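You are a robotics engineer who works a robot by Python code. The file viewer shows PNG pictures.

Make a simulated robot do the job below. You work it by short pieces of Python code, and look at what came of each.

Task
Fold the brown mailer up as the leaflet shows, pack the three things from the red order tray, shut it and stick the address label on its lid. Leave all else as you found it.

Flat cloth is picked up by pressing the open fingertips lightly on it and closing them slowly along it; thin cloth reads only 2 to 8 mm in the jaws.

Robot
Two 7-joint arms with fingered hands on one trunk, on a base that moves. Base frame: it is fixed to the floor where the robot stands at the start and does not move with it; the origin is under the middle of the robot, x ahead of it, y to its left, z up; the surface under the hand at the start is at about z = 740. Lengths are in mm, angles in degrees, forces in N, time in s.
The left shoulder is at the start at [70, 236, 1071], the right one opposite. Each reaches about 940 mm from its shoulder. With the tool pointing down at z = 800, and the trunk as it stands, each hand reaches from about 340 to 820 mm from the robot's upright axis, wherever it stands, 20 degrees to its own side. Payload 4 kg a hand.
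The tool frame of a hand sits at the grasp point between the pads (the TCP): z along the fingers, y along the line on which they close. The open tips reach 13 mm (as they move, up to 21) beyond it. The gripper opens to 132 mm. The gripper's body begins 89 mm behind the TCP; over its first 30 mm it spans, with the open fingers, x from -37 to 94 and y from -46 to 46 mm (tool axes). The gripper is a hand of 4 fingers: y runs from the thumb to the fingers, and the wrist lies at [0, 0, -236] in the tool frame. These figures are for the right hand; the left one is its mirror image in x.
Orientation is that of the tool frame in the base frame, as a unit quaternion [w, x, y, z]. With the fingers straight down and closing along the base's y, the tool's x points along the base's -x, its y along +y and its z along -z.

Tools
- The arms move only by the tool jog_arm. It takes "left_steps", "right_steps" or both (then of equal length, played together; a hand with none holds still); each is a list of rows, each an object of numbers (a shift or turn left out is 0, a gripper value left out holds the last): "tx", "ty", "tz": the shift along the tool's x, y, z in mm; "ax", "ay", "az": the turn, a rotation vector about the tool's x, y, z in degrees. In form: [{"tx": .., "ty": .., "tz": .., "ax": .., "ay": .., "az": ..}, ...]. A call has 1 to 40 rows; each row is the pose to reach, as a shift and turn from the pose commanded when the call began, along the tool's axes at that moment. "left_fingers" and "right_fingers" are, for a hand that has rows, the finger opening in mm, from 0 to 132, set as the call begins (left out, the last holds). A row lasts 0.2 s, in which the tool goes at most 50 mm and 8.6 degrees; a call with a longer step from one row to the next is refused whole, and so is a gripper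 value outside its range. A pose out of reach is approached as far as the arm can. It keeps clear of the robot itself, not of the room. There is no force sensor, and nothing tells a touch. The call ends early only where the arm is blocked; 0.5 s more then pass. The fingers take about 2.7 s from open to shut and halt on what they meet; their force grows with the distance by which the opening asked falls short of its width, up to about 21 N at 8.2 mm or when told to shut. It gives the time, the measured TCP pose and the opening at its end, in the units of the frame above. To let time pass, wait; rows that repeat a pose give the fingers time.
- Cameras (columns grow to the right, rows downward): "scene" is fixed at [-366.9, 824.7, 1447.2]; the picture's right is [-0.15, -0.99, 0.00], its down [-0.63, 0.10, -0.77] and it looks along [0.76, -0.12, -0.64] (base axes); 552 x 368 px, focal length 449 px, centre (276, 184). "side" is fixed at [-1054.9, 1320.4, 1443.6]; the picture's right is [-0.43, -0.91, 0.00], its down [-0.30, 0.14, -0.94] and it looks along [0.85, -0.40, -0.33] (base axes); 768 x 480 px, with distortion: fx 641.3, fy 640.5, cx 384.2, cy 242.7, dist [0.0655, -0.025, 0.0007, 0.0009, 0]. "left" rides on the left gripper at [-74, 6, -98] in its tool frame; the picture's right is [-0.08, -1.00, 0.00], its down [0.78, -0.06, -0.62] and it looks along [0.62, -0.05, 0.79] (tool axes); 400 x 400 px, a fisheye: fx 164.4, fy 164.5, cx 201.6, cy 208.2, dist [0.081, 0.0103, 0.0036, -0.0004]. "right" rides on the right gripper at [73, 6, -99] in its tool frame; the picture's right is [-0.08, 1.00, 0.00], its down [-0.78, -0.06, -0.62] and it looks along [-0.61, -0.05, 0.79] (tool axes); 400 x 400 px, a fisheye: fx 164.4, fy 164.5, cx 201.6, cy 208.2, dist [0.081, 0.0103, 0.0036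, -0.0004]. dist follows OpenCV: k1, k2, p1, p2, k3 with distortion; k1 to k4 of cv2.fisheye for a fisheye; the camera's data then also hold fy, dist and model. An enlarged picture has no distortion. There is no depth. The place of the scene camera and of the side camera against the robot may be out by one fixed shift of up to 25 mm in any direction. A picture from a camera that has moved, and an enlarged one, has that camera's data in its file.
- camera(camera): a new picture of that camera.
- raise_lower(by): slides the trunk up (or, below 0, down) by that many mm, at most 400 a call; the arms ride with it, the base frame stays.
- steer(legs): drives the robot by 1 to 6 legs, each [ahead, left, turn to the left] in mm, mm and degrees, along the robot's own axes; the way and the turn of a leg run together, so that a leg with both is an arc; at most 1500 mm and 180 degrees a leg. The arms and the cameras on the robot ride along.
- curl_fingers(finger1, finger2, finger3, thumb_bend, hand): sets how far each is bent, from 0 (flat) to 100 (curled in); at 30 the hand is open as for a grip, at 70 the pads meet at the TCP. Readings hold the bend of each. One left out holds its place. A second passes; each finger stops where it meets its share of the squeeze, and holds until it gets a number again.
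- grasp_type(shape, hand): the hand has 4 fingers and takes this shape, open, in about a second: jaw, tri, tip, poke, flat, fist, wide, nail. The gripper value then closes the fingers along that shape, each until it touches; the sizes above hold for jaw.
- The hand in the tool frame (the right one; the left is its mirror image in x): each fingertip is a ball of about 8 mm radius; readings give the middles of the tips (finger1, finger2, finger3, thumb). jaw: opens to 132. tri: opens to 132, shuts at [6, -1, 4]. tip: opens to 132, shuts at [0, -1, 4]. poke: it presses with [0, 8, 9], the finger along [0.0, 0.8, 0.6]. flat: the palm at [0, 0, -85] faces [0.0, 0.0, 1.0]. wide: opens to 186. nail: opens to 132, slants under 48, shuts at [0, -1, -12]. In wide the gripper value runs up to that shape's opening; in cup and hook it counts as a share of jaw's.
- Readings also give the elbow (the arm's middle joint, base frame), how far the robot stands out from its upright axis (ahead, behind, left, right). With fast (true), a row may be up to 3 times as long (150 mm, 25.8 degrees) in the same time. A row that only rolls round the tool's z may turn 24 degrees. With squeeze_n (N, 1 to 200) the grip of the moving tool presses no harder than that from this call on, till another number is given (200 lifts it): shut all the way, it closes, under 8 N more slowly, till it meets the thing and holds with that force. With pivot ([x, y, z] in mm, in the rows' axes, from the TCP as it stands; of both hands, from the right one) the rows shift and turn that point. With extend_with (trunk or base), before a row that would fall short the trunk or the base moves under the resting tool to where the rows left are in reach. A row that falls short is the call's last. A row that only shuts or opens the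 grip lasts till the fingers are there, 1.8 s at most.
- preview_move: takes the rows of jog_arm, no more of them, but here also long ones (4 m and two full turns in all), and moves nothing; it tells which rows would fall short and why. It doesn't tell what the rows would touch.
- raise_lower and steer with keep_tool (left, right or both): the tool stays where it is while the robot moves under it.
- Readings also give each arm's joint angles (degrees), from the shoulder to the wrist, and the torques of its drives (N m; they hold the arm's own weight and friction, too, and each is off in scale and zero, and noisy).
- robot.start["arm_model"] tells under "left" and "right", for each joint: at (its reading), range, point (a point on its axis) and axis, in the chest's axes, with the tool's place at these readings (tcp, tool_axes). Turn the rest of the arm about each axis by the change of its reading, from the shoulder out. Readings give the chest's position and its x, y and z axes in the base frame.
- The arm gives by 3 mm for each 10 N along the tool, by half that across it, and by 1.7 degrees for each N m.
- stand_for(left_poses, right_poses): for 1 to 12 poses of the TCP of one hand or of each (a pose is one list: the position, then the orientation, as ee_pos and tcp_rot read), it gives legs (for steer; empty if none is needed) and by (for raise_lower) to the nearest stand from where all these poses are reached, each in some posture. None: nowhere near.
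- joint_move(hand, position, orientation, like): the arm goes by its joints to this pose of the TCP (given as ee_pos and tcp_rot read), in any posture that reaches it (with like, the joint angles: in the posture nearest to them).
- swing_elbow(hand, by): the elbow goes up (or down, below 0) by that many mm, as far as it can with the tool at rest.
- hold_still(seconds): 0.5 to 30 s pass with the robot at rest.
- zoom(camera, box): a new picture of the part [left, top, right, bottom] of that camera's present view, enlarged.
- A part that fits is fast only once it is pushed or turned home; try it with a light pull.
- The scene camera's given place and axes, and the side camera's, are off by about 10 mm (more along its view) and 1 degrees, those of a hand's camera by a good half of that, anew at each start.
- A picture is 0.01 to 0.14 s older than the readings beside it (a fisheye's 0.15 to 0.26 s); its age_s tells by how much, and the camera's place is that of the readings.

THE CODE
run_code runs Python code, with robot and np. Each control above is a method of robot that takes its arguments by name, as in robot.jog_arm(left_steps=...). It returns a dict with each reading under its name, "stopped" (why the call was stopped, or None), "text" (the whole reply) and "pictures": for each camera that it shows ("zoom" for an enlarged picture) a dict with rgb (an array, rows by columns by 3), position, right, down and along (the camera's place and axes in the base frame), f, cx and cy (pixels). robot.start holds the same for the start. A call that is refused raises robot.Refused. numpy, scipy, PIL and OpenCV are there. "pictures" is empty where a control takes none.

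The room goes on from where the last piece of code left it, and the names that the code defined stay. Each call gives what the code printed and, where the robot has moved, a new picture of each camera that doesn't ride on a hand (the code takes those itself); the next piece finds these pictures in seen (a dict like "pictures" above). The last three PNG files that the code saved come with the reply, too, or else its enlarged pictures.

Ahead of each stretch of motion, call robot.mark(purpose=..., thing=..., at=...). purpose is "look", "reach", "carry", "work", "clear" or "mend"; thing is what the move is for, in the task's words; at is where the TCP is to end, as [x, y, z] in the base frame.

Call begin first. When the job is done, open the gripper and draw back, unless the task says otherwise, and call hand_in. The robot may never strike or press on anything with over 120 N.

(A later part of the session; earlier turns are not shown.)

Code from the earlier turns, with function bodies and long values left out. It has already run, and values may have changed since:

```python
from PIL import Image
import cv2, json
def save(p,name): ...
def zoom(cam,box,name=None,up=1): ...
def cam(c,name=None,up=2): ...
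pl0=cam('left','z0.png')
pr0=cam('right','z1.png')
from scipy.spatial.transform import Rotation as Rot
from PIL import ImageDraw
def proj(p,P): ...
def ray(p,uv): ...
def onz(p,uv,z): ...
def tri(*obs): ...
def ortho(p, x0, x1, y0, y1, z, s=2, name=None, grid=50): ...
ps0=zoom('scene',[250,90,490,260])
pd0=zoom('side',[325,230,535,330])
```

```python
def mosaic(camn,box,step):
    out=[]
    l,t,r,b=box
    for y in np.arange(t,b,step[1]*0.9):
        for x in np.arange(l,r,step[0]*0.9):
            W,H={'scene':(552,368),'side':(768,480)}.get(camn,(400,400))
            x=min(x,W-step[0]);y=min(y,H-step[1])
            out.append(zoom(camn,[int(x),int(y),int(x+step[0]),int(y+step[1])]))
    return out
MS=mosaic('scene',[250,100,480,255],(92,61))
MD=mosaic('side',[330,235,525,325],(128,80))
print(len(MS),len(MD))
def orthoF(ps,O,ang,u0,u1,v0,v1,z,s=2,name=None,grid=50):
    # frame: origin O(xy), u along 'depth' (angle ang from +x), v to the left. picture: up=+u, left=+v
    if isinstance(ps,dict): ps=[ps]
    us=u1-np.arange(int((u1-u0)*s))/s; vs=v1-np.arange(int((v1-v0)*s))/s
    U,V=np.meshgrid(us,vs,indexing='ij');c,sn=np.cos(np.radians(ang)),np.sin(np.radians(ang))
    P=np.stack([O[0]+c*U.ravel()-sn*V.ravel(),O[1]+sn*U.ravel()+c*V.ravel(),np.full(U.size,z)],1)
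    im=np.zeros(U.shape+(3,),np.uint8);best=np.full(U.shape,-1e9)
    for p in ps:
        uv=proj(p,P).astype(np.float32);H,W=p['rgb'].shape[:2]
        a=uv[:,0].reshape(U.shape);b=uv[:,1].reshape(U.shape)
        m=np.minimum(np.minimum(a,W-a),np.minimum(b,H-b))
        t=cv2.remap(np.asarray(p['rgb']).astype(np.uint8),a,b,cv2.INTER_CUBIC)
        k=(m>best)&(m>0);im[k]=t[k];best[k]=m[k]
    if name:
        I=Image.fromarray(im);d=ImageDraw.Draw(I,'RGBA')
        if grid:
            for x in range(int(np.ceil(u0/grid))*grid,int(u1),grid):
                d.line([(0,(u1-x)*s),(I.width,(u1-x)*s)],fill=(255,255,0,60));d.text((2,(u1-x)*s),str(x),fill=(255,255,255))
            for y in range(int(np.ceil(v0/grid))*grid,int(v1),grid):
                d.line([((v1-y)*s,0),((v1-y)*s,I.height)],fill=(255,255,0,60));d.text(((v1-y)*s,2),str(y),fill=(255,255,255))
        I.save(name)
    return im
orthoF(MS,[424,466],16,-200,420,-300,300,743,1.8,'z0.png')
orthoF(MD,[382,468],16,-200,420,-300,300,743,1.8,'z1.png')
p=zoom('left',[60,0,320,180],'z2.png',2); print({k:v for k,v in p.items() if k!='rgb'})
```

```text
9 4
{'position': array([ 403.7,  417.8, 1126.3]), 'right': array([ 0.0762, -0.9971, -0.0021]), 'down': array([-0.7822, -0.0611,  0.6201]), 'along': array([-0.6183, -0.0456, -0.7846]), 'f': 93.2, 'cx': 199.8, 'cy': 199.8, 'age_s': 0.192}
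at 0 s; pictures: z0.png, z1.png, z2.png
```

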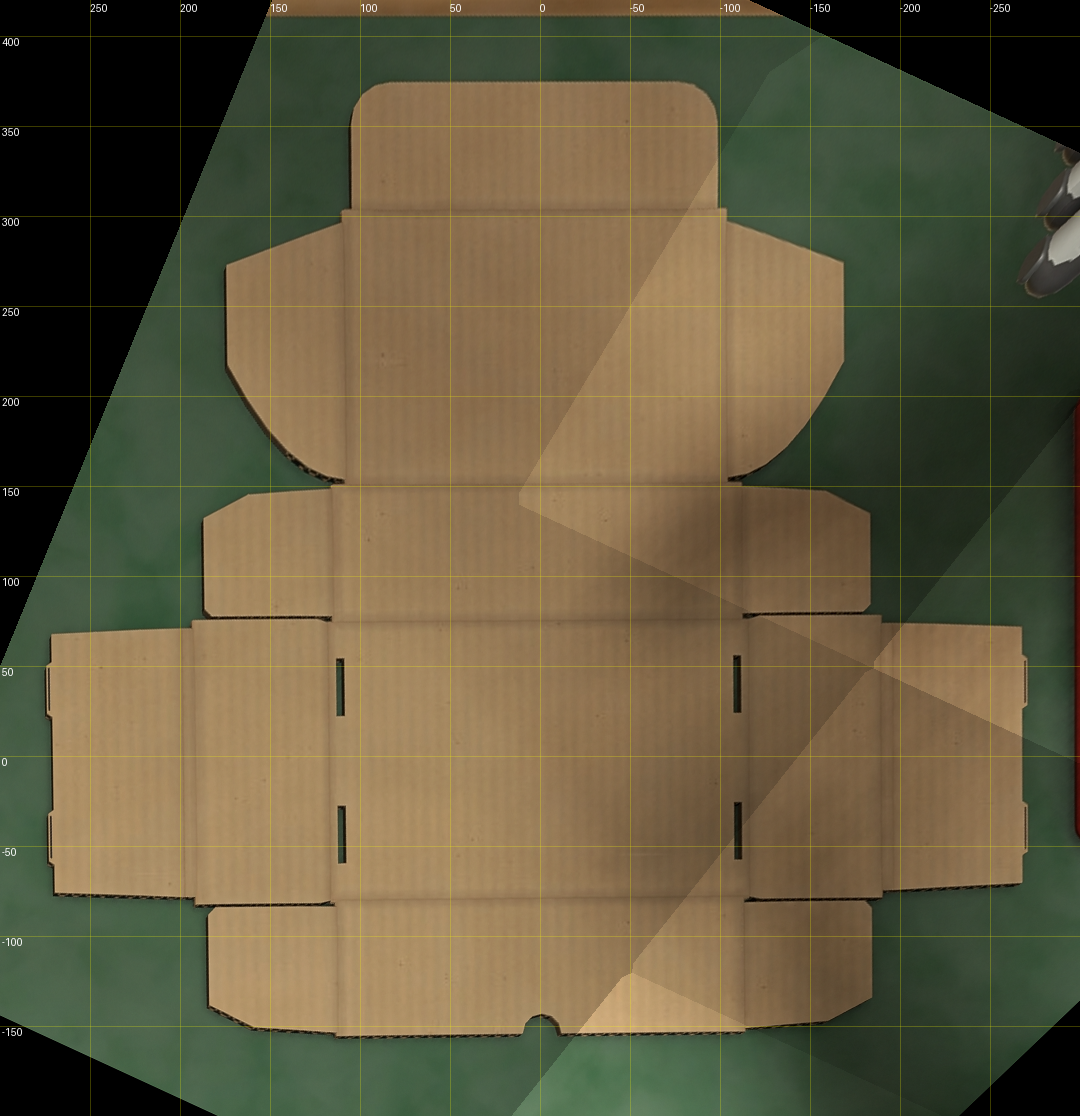

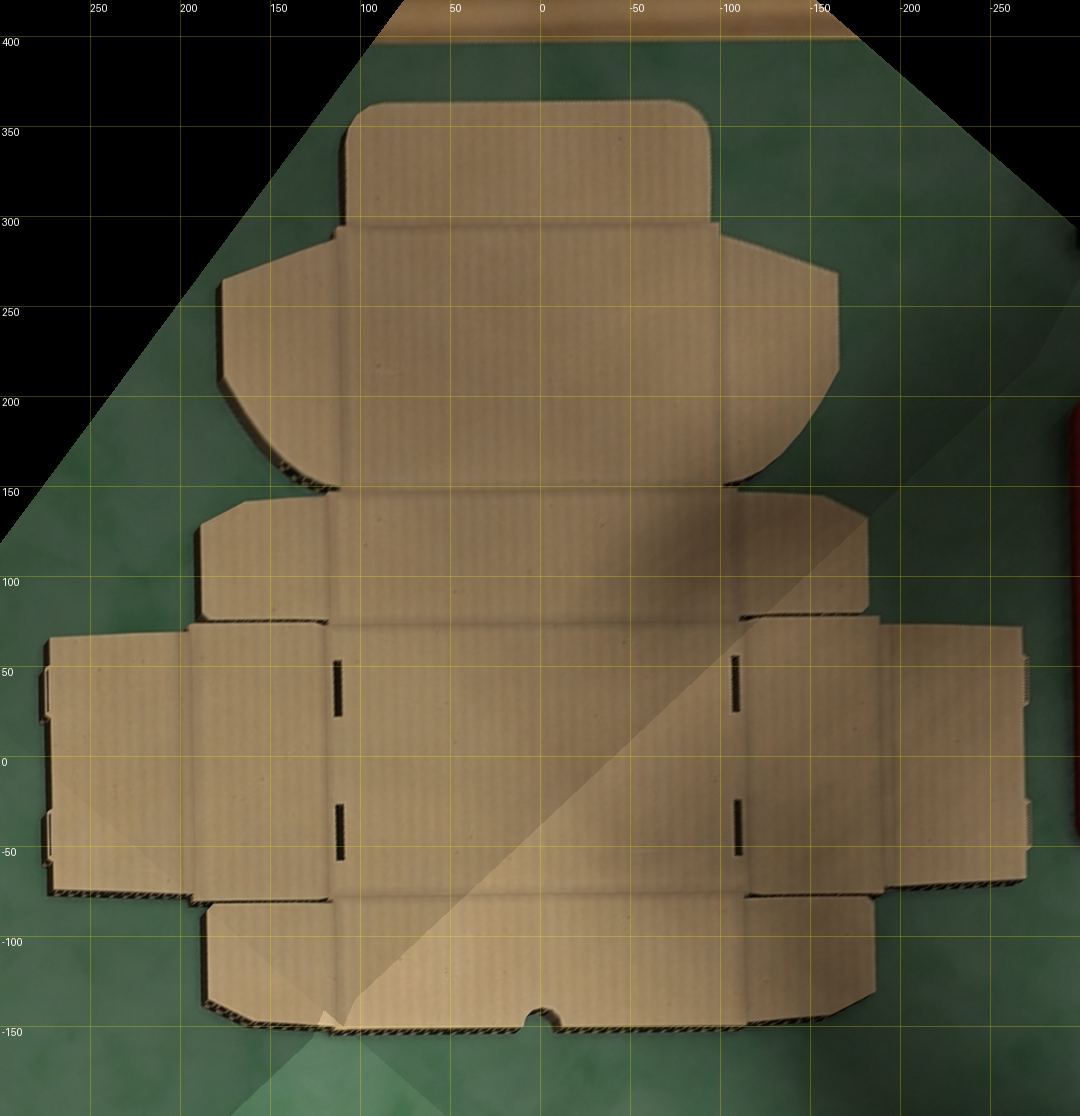

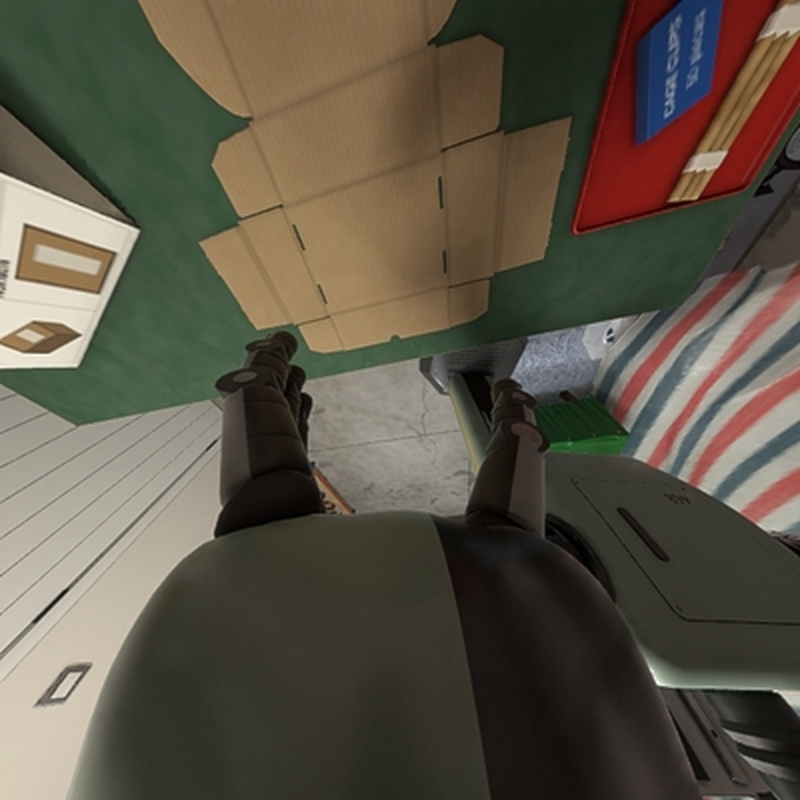

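```python
def q2R(q): return Rot.from_quat([q[1],q[2],q[3],q[0]]).as_matrix()
def R2q(R):
    q=Rot.from_matrix(R).as_quat();return [float(q[3]),float(q[0]),float(q[1]),float(q[2])]
S=robot.start
def tipsW(r,h):
    return np.array(r[h+'_ee_pos'])+np.array(r[h+'_fingertips'])@q2R(r[h+'_tcp_rot']).T
def show(p,name,pts=None,up=2,lines=None):
    im=Image.fromarray(np.asarray(p['rgb']).astype(np.uint8));im=im.resize((int(im.width*up),int(im.height*up)),Image.LANCZOS)
    d=ImageDraw.Draw(im)
    if pts is not None:
        for i,(u,v) in enumerate((proj(p,pts)+0.5)*up):
            d.ellipse([u-3,v-3,u+3,v+3],outline=(255,0,0));d.text((u+4,v),str(i),fill=(255,255,0))
    if lines is not None:
        for L in lines:
            L=np.asarray(L,float)
            Q=np.concatenate([np.linspace(L[i],L[i+1],8) for i in range(len(L)-1)])
            d.line([tuple(x) for x in (proj(p,Q)+0.5)*up],fill=(0,255,255),width=1)
    im.save(name)
T0=np.vstack([tipsW(S,'left'),tipsW(S,'right')]);print(T0)
pA=zoom('scene',[380,20,552,130]);show(pA,'z0.png',T0)
pB=zoom('side',[435,120,563,200]);show(pB,'z1.png',T0,1.5)
pC=zoom('scene',[385,30,490,115]);show(pC,'z2.png',T0)
```

```text
[[ 355.3797061   485.71014695 1022.75305073]
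 [ 331.9806941   485.90965295 1023.04704826]
 [ 308.87888051  486.31055975 1022.6402528 ]
 [ 331.38329888  335.90835056 1023.54944175]
 [ 508.90924639   91.7         946.15360925]
 [ 532.60979899   92.1         945.9010098 ]
 [ 555.20875379   92.2         946.44620875]
 [ 532.50859919  -56.3         946.5008086 ]]
at 0 s; pictures: z0.png, z1.png, z2.png
```

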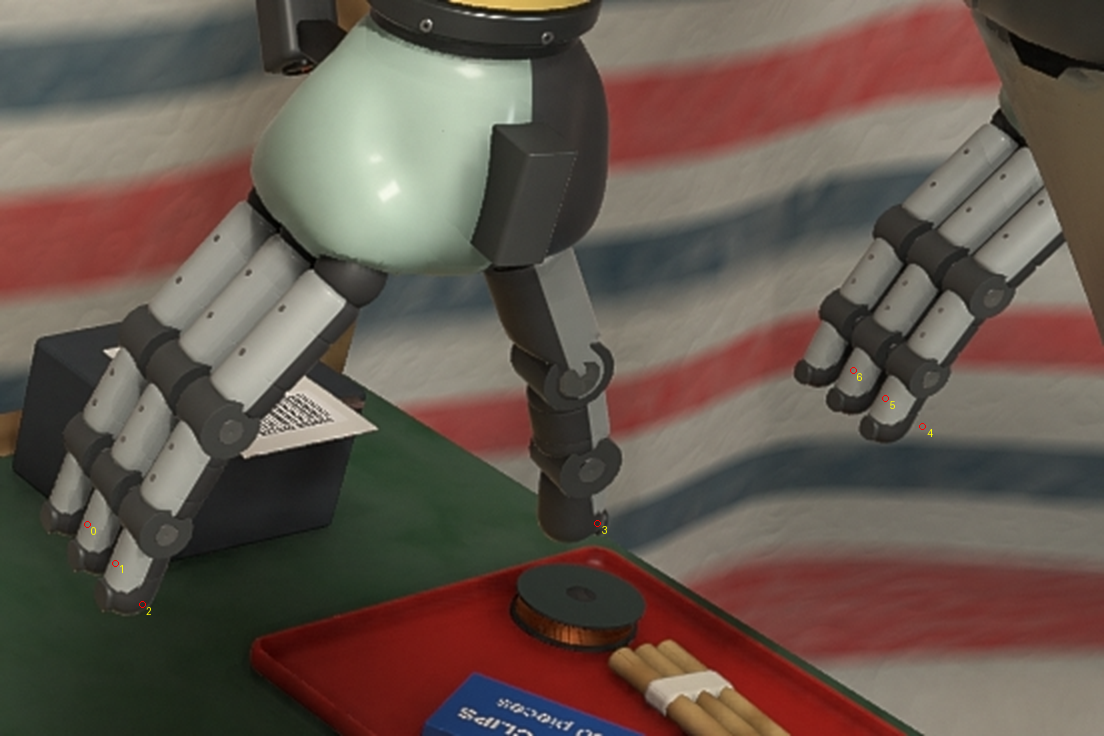

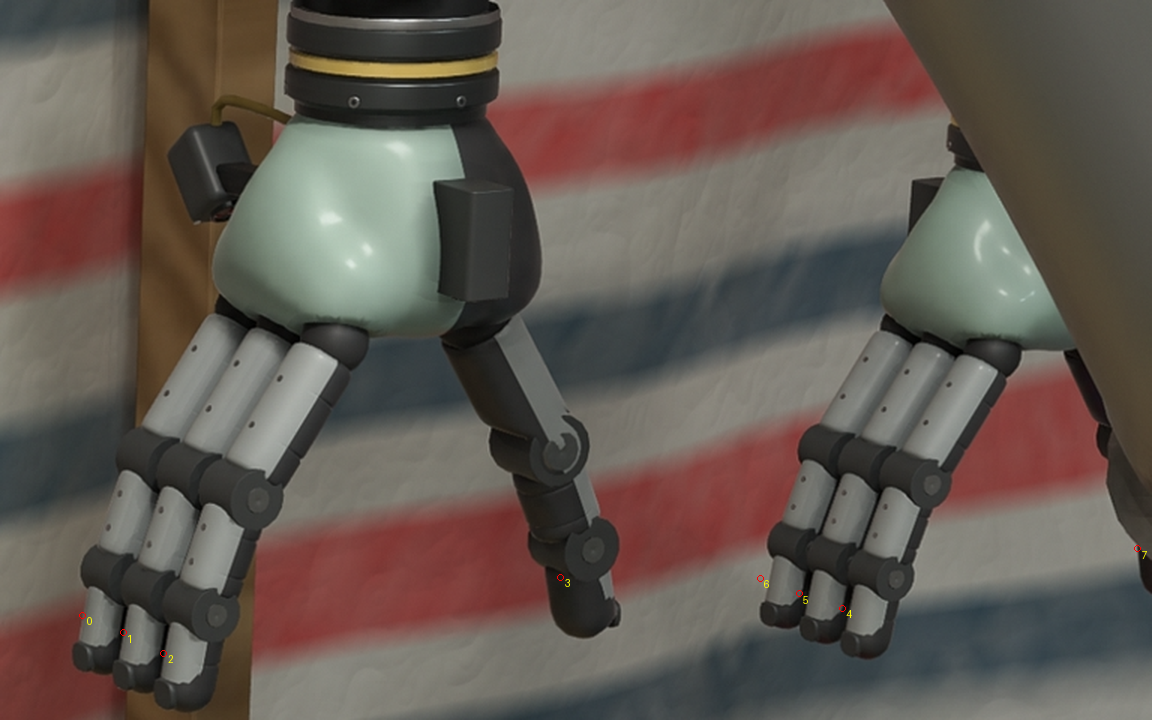

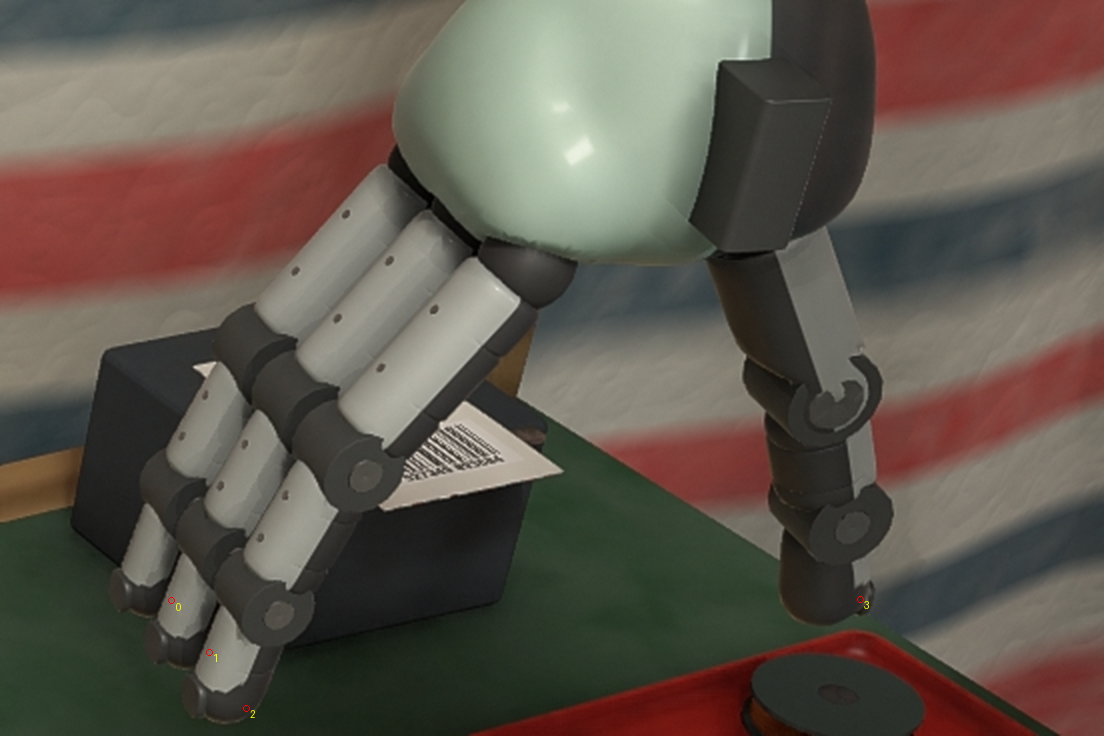

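```python
pA=zoom('scene',[383,85,425,118]);show(pA,'z0.png',T0)
pB=zoom('side',[440,172,510,202]);show(pB,'z1.png',T0,1.5)
pC=zoom('left',[70,140,150,230]);show(pC,'z2.png',T0)
print({k:v for k,v in pC.items() if k!='rgb'})
```

```text
{'position': array([ 403.7,  417.8, 1126.3]), 'right': array([ 0.0762, -0.9971, -0.0021]), 'down': array([-0.7822, -0.0611,  0.6201]), 'along': array([-0.6183, -0.0456, -0.7846]), 'f': 587.5, 'cx': 589.6, 'cy': 305.9, 'age_s': 0.192}
at 0 s; pictures: z0.png, z1.png, z2.png
```

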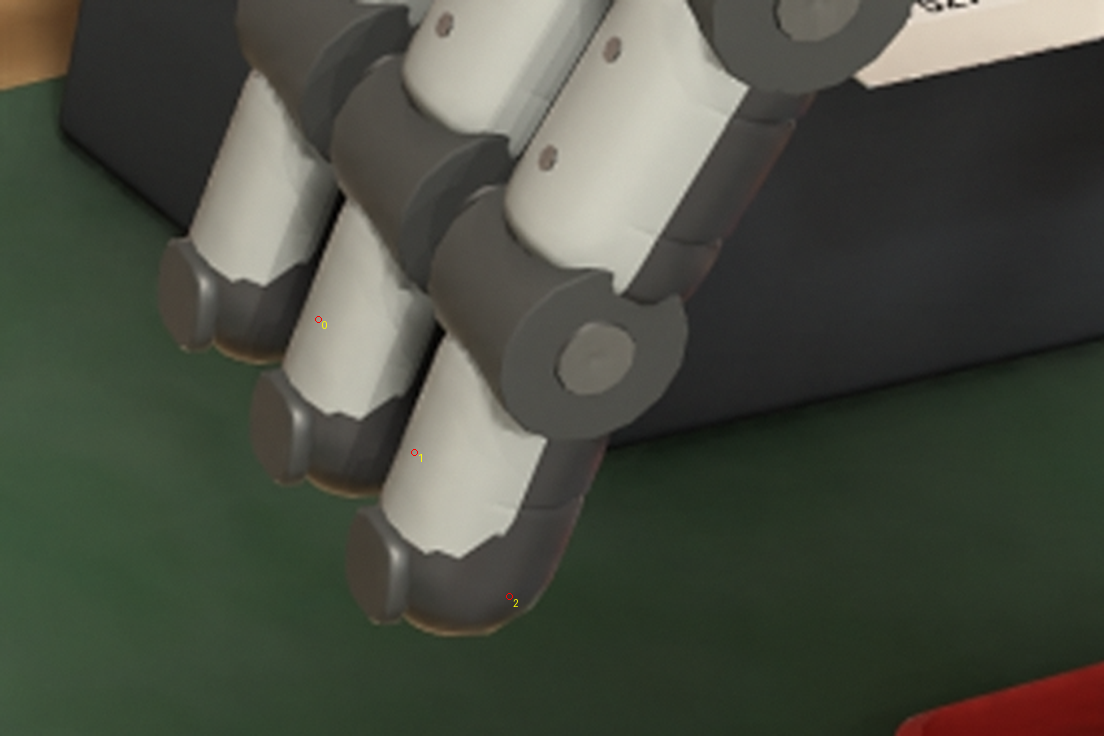

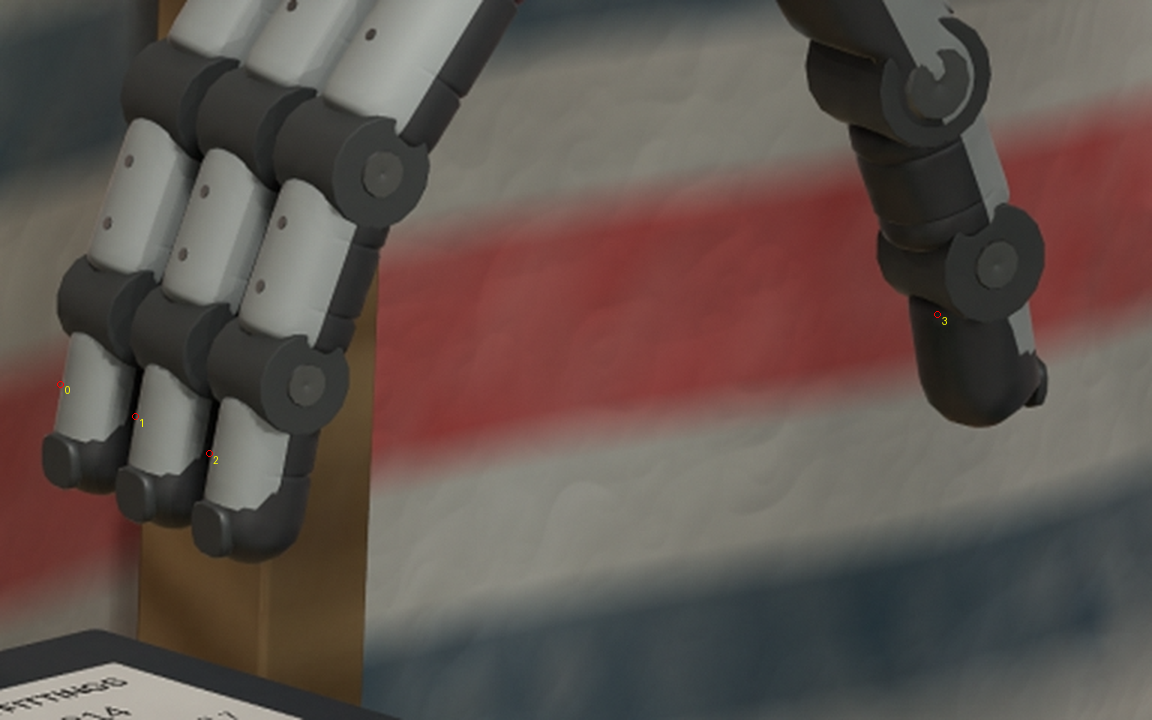

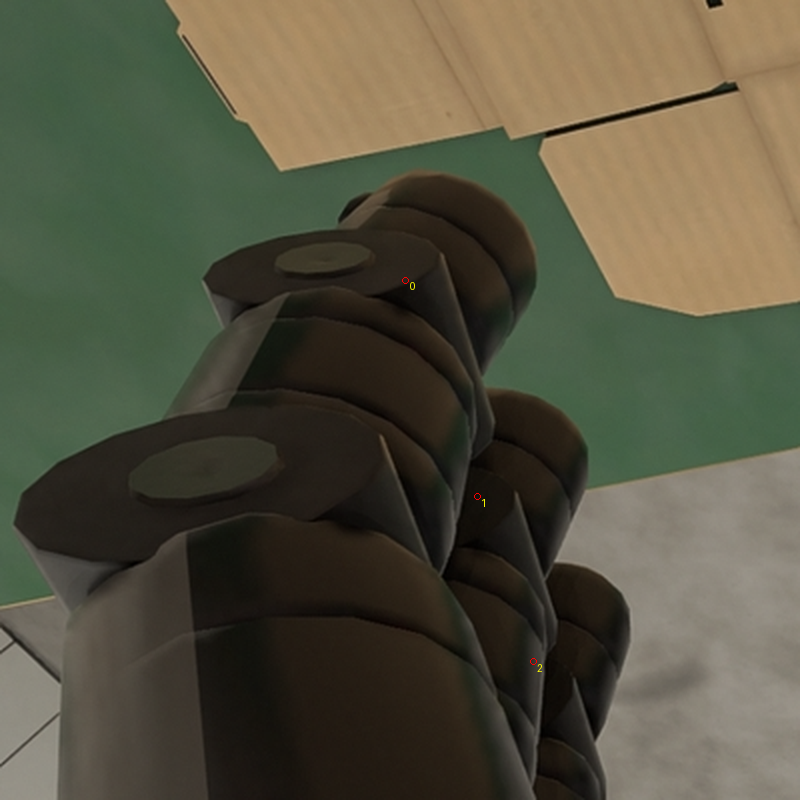

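```python
pE=zoom('scene',[460,55,532,110]);show(pE,'z0.png',T0)
pF=zoom('side',[500,168,570,200]);show(pF,'z1.png',T0,1.5)
ML=[zoom('left',b) for b in ([60,60,150,170],[120,20,260,150],[210,20,330,150])]
MR=[zoom('right',b) for b in ([280,40,390,170],[320,110,400,230])]
a=orthoF(ML,[403,460],16,-200,200,-300,300,743,1.8,'t0.png')
b=orthoF(MR,[403,460],16,-200,350,-340,0,743,1.8,'t1.png')
A=Image.open('t0.png');B=Image.open('t1.png');I=Image.new('RGB',(A.width+B.width,B.height));I.paste(A,(0,0));I.paste(B,(A.width,0));I.save('z2.png')
```

```text
at 0 s; pictures: t0.png, t1.png, z2.png
```

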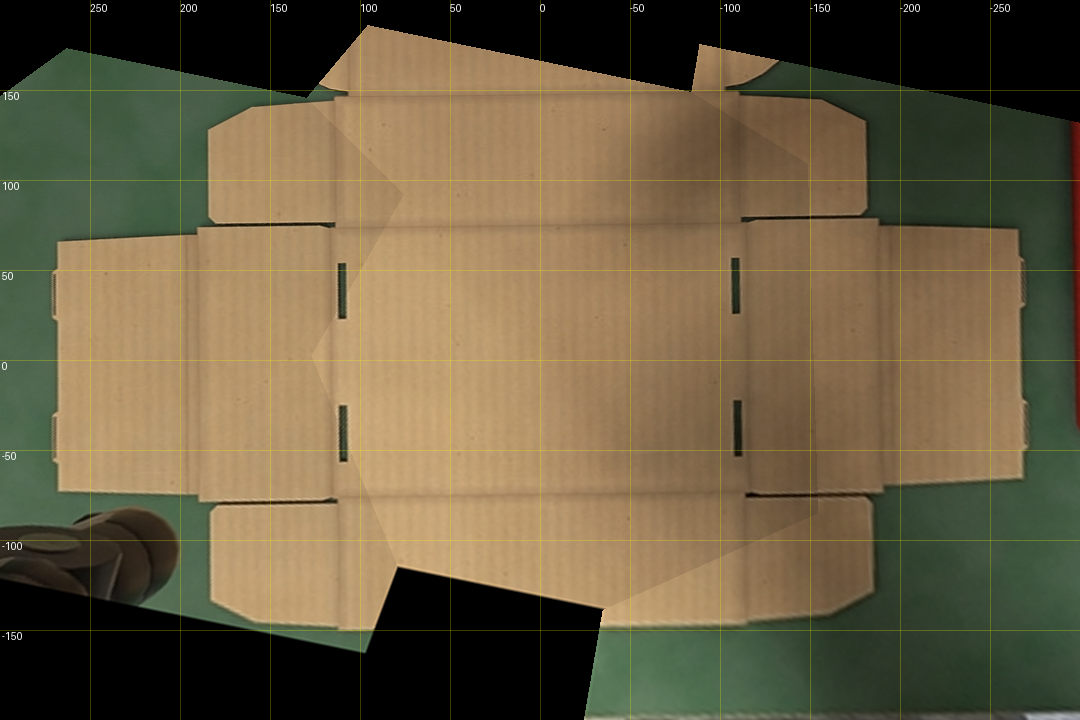

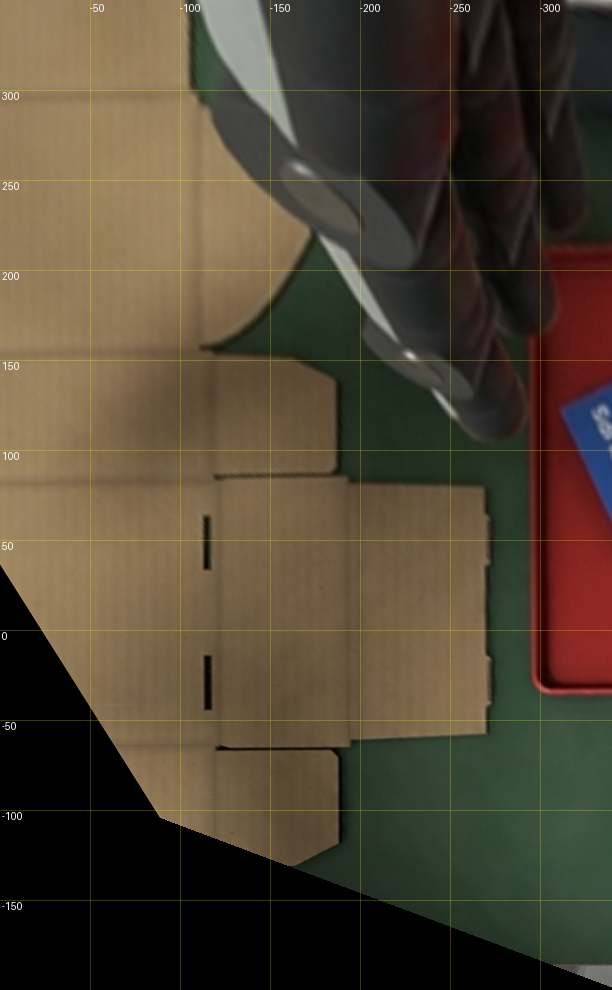

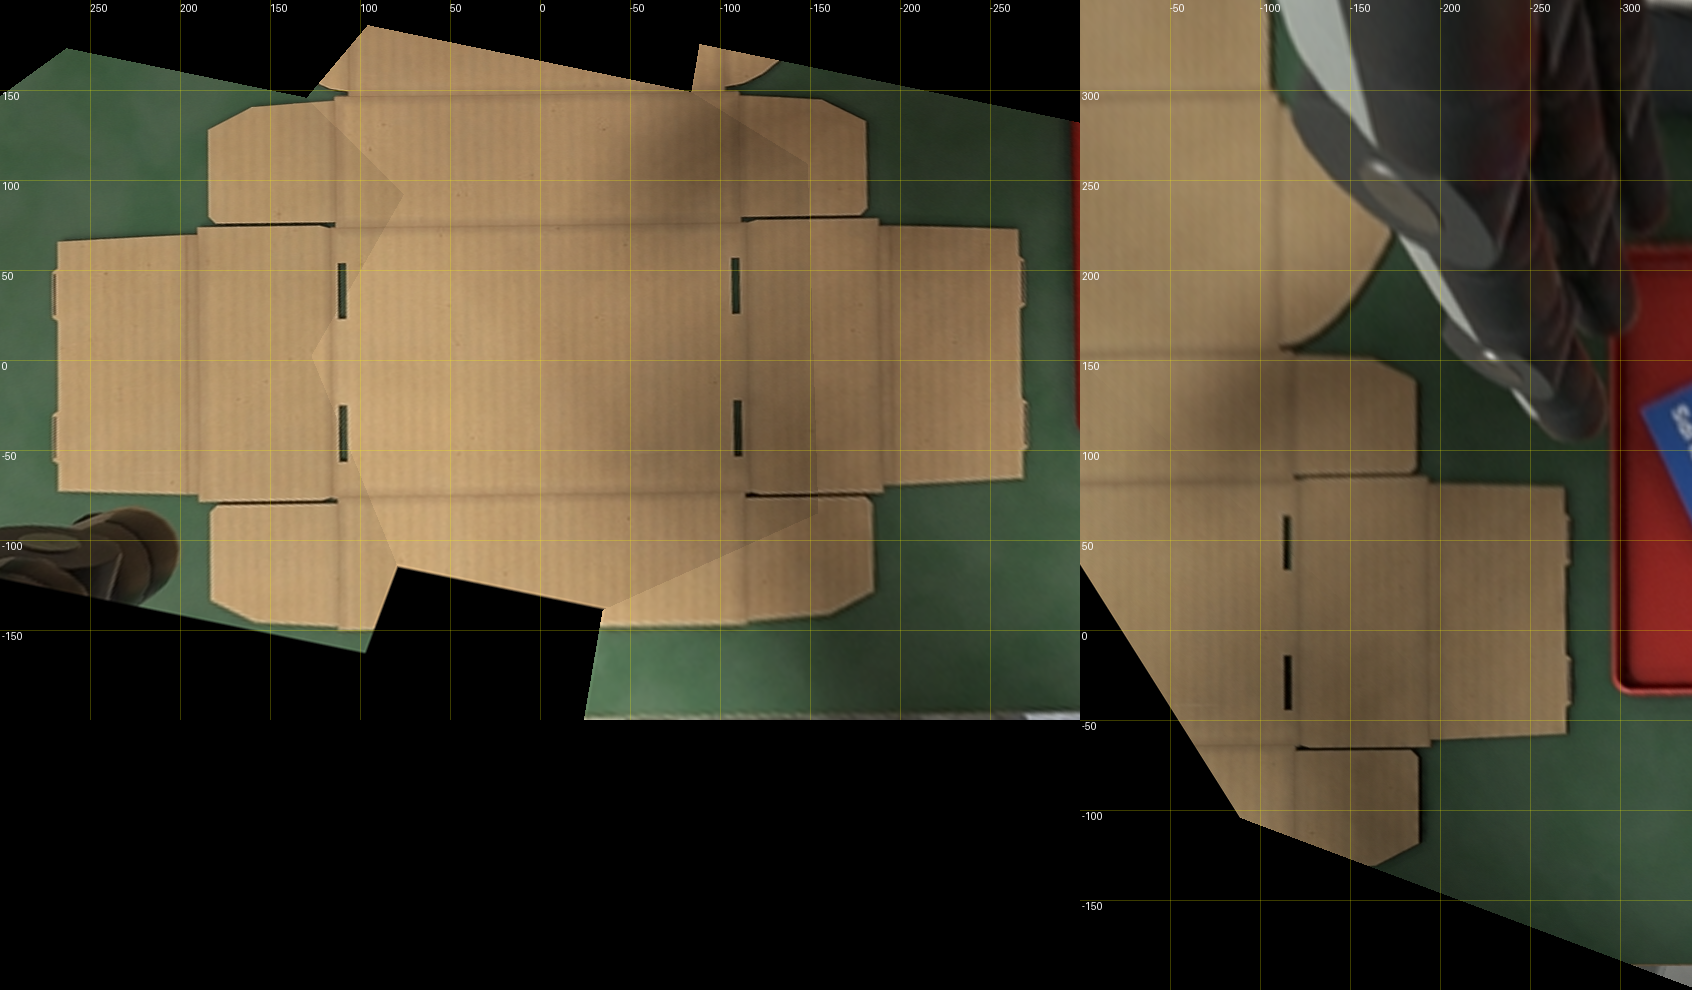

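View /workdir/runs/start0/z0.png

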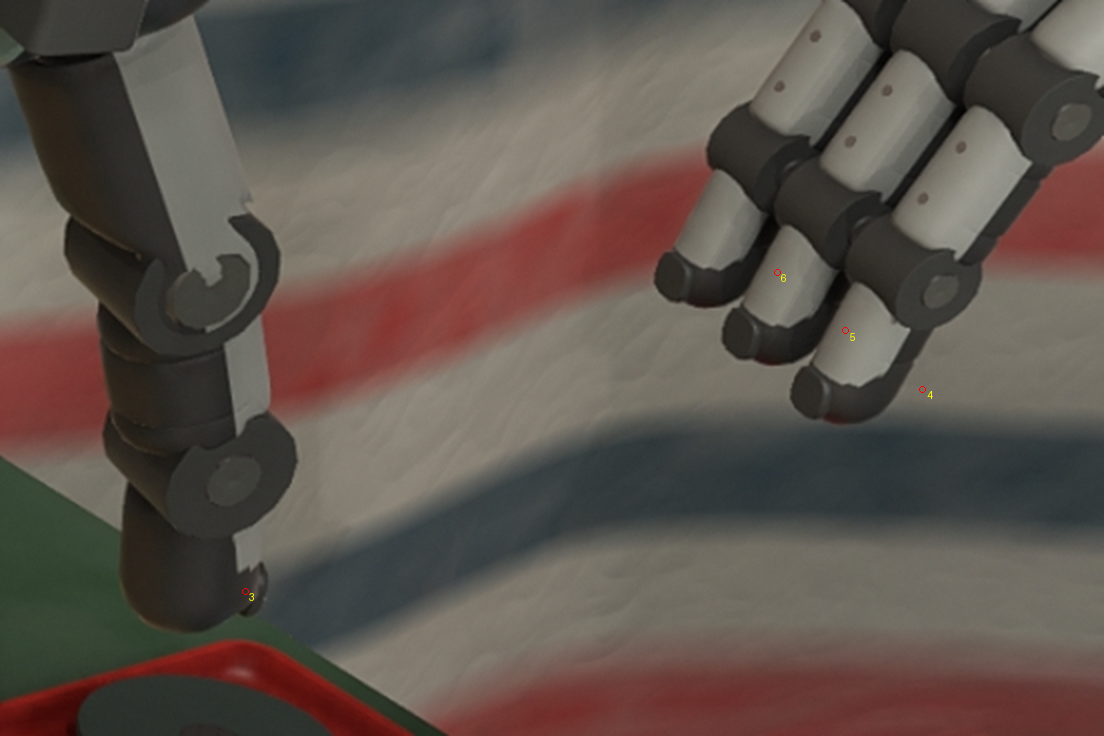

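View /workdir/runs/start0/z1.png

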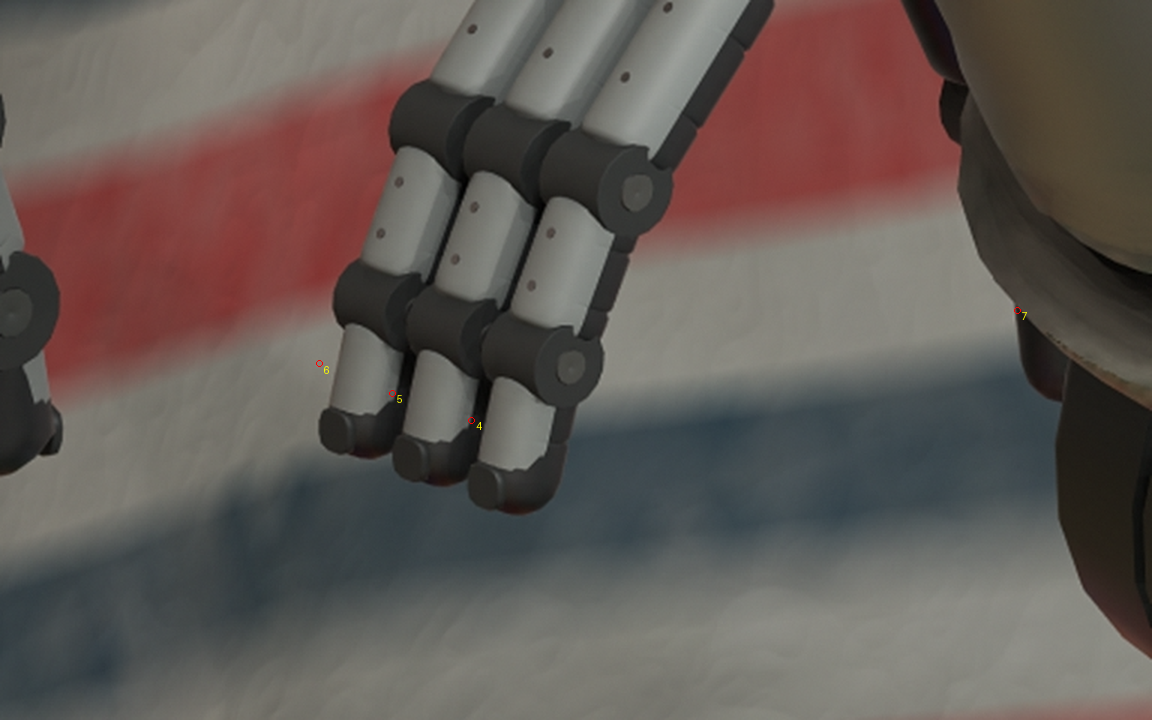

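```python
from scipy.optimize import least_squares
CAL={c:np.zeros(6) for c in ('scene','side','left','right')}
def camname(p):
    P=np.asarray(p['position'])
    if np.linalg.norm(P-[-366.9,824.7,1447.2])<2: return 'scene'
    if np.linalg.norm(P-[-1054.9,1320.4,1443.6])<2: return 'side'
    return p['cam']
def cor(p,c=None,cal=None):
    c=c or camname(p); k=(cal or CAL)[c]
    R=np.stack([p['right'],p['down'],p['along']],1).astype(float)
    U,_,Vt=np.linalg.svd(R);R=U@Vt
    R2=R@Rot.from_rotvec(np.radians(k[3:])).as_matrix()
    q=dict(p);q['position']=np.asarray(p['position'])+R@k[:3];q['right'],q['down'],q['along']=R2.T;q['cam']=c
    return q
def mkobs(c,p,d):  # direction d in nominal world -> camera frame
    R=np.stack([p['right'],p['down'],p['along']],1).astype(float);U,_,Vt=np.linalg.svd(R);R=U@Vt
    return (c,np.asarray(p['position'],float),R,R.T@d/np.linalg.norm(d))
def obs_px(c,p,uv,up): return mkobs(c,p,ray(p,(uv[0]/up-0.5,uv[1]/up-0.5))[1])
def obs_or(c,p,O,ang,u1,v1,s,z,px):
    u=u1-px[1]/s;v=v1-px[0]/s;cs,sn=np.cos(np.radians(ang)),np.sin(np.radians(ang))
    return mkobs(c,p,np.array([O[0]+cs*u-sn*v,O[1]+sn*u+cs*v,z])-np.asarray(p['position']))
def resid(o,X,cal):
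    c,P,R,d=o;k=cal[c];R2=R@Rot.from_rotvec(np.radians(k[3:])).as_matrix();P2=P+R@k[:3]
    e=R2.T@(X-P2);n=e@d
    return (e-n*d)
KN=[]  # known points
for i,uv in ((2,(470,547)),(1,(371,408)),(0,(274,275))): KN.append((obs_px('scene',pA,uv,2),T0[i],1.0))
for i,uv in ((3,(976,372)),(2,(258,514)),(1,(183,481)),(0,(108,446))): KN.append((obs_px('side',pB,uv,1.5),T0[i],1.0))
for i,uv in ((3,(183,570)),(4,(852,378)),(5,(782,320)),(6,(713,263))): KN.append((obs_px('scene',pE,uv,2),T0[i],1.0))
for i,uv in ((4,(520,473)),(5,(443,444)),(6,(369,417))): KN.append((obs_px('side',pF,uv,1.5),T0[i],1.0))
FE={'slotB':(40,110),'slotF':(-40,110),'wingB':(70,268),'wingF':(-70,268),'dust':(270,170),'lid':(300,106),'fw':(-150,113),'earB':(130,183),'earF':(-130,183),'swB':(77,189),'swF':(-77,189)}
BO=[]
def addor(c,p,O,u1,v1,D):
    for (n,sg),px in D.items(): BO.append((obs_or(c,p,O,16,u1,v1,1.8,743,px),n,sg))
addor('scene',MS[0],[424,466],420,300,{('slotB',1):(340.5,687.5),('slotF',1):(341.5,834.5),('slotB',-1):(737.5,684),('slotF',-1):(738,831),('wingB',1):(52,634),('wingF',1):(54.5,893),('wingB',-1):(1021.5,627),('wingF',-1):(1022,882.5),('dust',1):(227,265),('dust',-1):(843.5,263),('lid',1):(342,210),('lid',-1):(726.5,208.5),('fw',1):(336,1035.5),('fw',-1):(745,1030),('earB',1):(204,518),('earB',-1):(870,514),('earF',1):(209,1005),('earF',-1):(872,997),('swB',1):(193,621),('swB',-1):(881,615.5)})
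addor('side',MD[0],[382,468],420,300,{('slotB',1):(337.5,688.5),('slotF',1):(340,832.5),('slotB',-1):(735.5,684),('slotF',-1):(738.5,828),('wingB',1):(50,638),('wingF',1):(53.5,889),('wingB',-1):(1022,627),('wingF',-1):(1027,878),('dust',1):(223,280),('dust',-1):(837.5,273.5),('lid',1):(337,226),('lid',-1):(719,222.5),('fw',1):(333,1028),('fw',-1):(747,1024),('earB',1):(201,525),('earB',-1):(868,517),('earF',1):(208,999),('earF',-1):(876,991),('swB',1):(191,624.5),('swB',-1):(879,616.5)})
addor('left',ML[0],[403,460],200,300,{('slotB',1):(342,291),('slotF',1):(343,433.5),('slotB',-1):(735.5,285.5),('slotF',-1):(738,428.5),('wingB',1):(58,241.5),('wingF',1):(58.5,490.5),('wingB',-1):(1018,229.5),('wingF',-1):(1023,478),('fw',-1):(747,624),('earB',1):(208.5,130),('earB',-1):(866,121),('earF',1):(211,600),('earF',-1):(874,591.5),('swB',1):(198,227.5),('swB',-1):(878,218.5),('swF',1):(199,501.5),('swF',-1):(883,492)})
addor('right',MR[0],[403,460],350,0,{('slotB',-1):(207,542.5),('slotF',-1):(208,683),('wingB',-1):(484,487),('wingF',-1):(486,733),('earB',-1):(336,381),('earF',-1):(339,843),('swB',-1):(348,477)})
FN=list(FE)
EXTRA=[] # (obs,name) free points
def solve(verbose=True):
    global CAL,BL,FE
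    cams=list(CAL); xn=sorted({n for _,n in EXTRA})
    X0={}
    for n in xn:
        A=np.zeros((3,3));b=np.zeros(3)
        for o,m in EXTRA:
            if m==n:
                d=o[2]@o[3];M=np.eye(3)-np.outer(d,d);A+=M;b+=M@o[1]
        X0[n]=np.linalg.solve(A+1e-9*np.eye(3),b)
    x0=np.concatenate([np.concatenate([CAL[c] for c in cams]),[403,460,16,743],np.array([FE[n] for n in FN],float).ravel()]+[X0[n] for n in xn])
    def un(x):
        cal={c:x[6*i:6*i+6] for i,c in enumerate(cams)};b=x[24:28];fe=dict(zip(FN,x[28:28+2*len(FN)].reshape(-1,2)));xs=dict(zip(xn,x[28+2*len(FN):].reshape(-1,3)));return cal,b,fe,xs
    def f(x):
        cal,b,fe,xs=un(x);r=[]
        for c in cams:
            s=np.array([15,15,20,1,1,1]) if c in('scene','side') else np.array([4,4,5,.6,.6,.6])
            r.append(cal[c]/s)
        r.append([(b[3]-ZT[0])/ZT[1],(fe['slotB'][0]+fe['slotF'][0])/0.05])
        for o,X,s in KN: r.append(resid(o,X,cal)/s)
        cs,sn=np.cos(np.radians(b[2])),np.sin(np.radians(b[2]))
        for o,n,sg in BO:
            u,v=fe[n];v=v*sg
            r.append(resid(o,np.array([b[0]+cs*u-sn*v,b[1]+sn*u+cs*v,b[3]]),cal)/0.5)
        for o,n in EXTRA: r.append(resid(o,xs[n],cal)/0.5)
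        return np.concatenate(r)
    s=least_squares(f,x0,loss='soft_l1');CAL,BL,FE,xs=un(s.x)
    if verbose:
        np.set_printoptions(precision=2,suppress=True,linewidth=150)
        print(CAL);print('blank',BL,'sd',np.sqrt(np.diag(np.linalg.inv(s.jac.T@s.jac)))[24:28]);print(FE)
        print('known res',[round(float(np.linalg.norm(resid(o,X,CAL))),1) for o,X,_ in KN])
        print('rms',np.sqrt(np.mean(s.fun**2)))
    return xs
ZT=(743,3)
solve()
```

```text
{'scene': array([-10.99,   1.44, -10.84,  -0.47,   0.83,  -0.46]), 'side': array([-2.91, -7.35, 10.77,  0.11, -0.11,  0.07]), 'left': array([-0.5 ,  5.1 , -6.  ,  0.6 , -0.1 , -0.06]), 'right': array([-10.57,   3.89,  -9.51,  -0.07,   0.49,   0.08])}
blank [406.85 462.57  16.73 744.11] sd [2.14 1.32 0.14 1.71]
{'slotB': array([ 40.44, 111.39]), 'slotF': array([-40.44, 111.52]), 'wingB': array([ 70.52, 271.95]), 'wingF': array([-70.53, 272.14]), 'dust': array([270.76, 172.25]), 'lid': array([301.  , 107.33]), 'fw': array([-150.41,  115.23]), 'earB': array([133.08, 186.6 ]), 'earF': array([-133.15,  186.73]), 'swB': array([ 77.54, 192.82]), 'swF': array([-77.41, 193.01])}
known res [0.4, 0.4, 0.4, 1.9, 0.4, 0.7, 0.5, 2.0, 0.6, 0.6, 0.1, 0.3, 0.4, 0.4]
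rms 0.42722265898921263
at 0 s; pictures: none, as the robot has not moved
```

```python
def Z(c,box,name=None,up=2,pts=None,lines=None):
    p=cor(zoom(c,box),c)
    if name: show(p,name,pts,up,lines)
    return p
a=Z('scene',[385,30,490,115]);b=Z('side',[435,120,563,200])
RL=q2R(S['left_tcp_rot']);PL=np.array(S['left_ee_pos'])
for n,u1,u2 in (('PIP',(364,476),(257,500)),('DIP',(279,614),(217,614)),('MCP',(530,262),(338,345)),('tPIP',(835,407),(560,450)),('tDIP',(853,527),(593,550))):
    X,e=tri((a,(u1[0]/2-.5,u1[1]/2-.5)),(b,(u2[0]/1.5-.5,u2[1]/1.5-.5)));print(n,RL.T@(X-PL),e)
O0=BL[:2].copy();A0=BL[2]
sc=cor(S['pictures']['scene'],'scene');sd=cor(S['pictures']['side'],'side')
orthoF(sc,O0,A0,-350,480,-650,750,741,0.9,'z0.png',100)
orthoF(cor(pr0,'right'),O0,A0,-250,480,-650,-100,741,1.4,'z1.png',50)
Z('side',[300,300,768,480],'z2.png',1.5);
```

```text
PIP [ 31.7   59.37 -48.61] [0.1264841608860362, 0.12648416088611764]
DIP [ 31.13  70.75 -17.1 ] [0.056389764389032364, 0.05638976438919462]
MCP [ 18.21  26.62 -87.06] [0.2438295656931036, 0.24382956569302358]
tPIP [ 15.17 -53.08 -48.79] [0.17471266056570792, 0.17471266056587248]
tDIP [  9.34 -70.74 -16.16] [0.11516408670158514, 0.1151640867015775]
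at 0 s; pictures: z0.png, z1.png, z2.png
```

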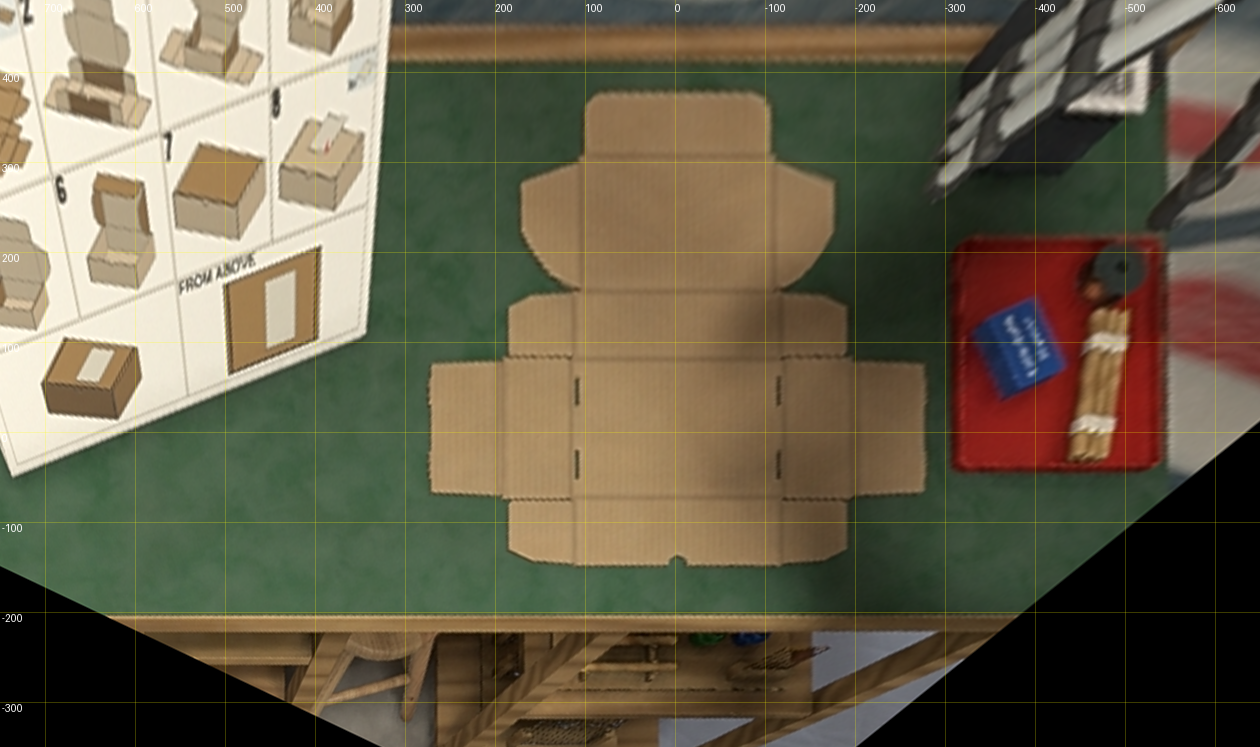

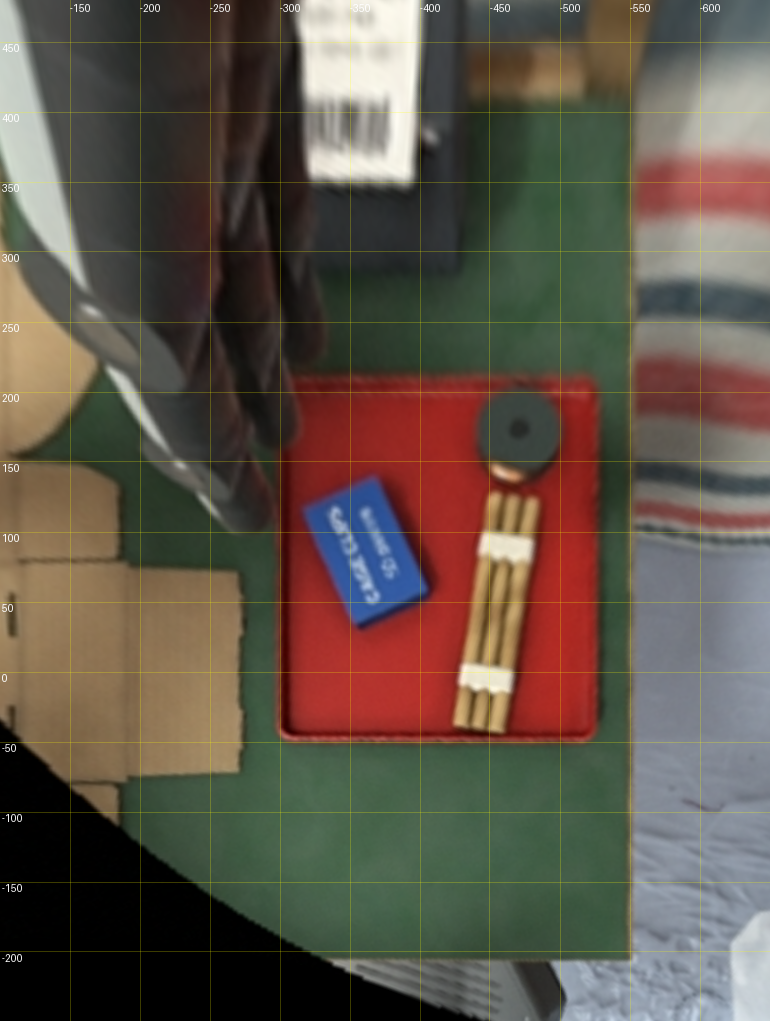

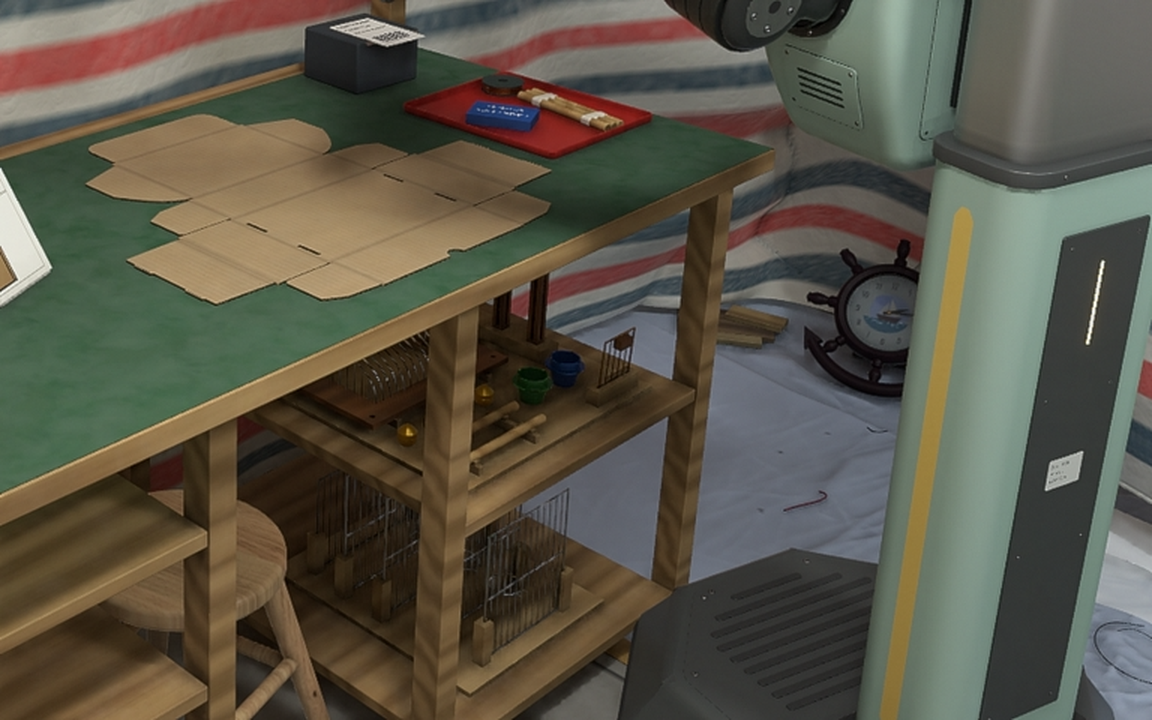

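```python
MSc=[cor(p,'scene') for p in MS];MLc=[cor(p,'left') for p in ML]
orthoF(MLc+MSc[:0],O0,A0,-160,160,-285,-60,BL[3],4,'z0.png',10)
orthoF(MSc,O0,A0,130,385,-190,20,BL[3],4,'z1.png',10);
```

```text
at 0 s; pictures: z0.png, z1.png
```

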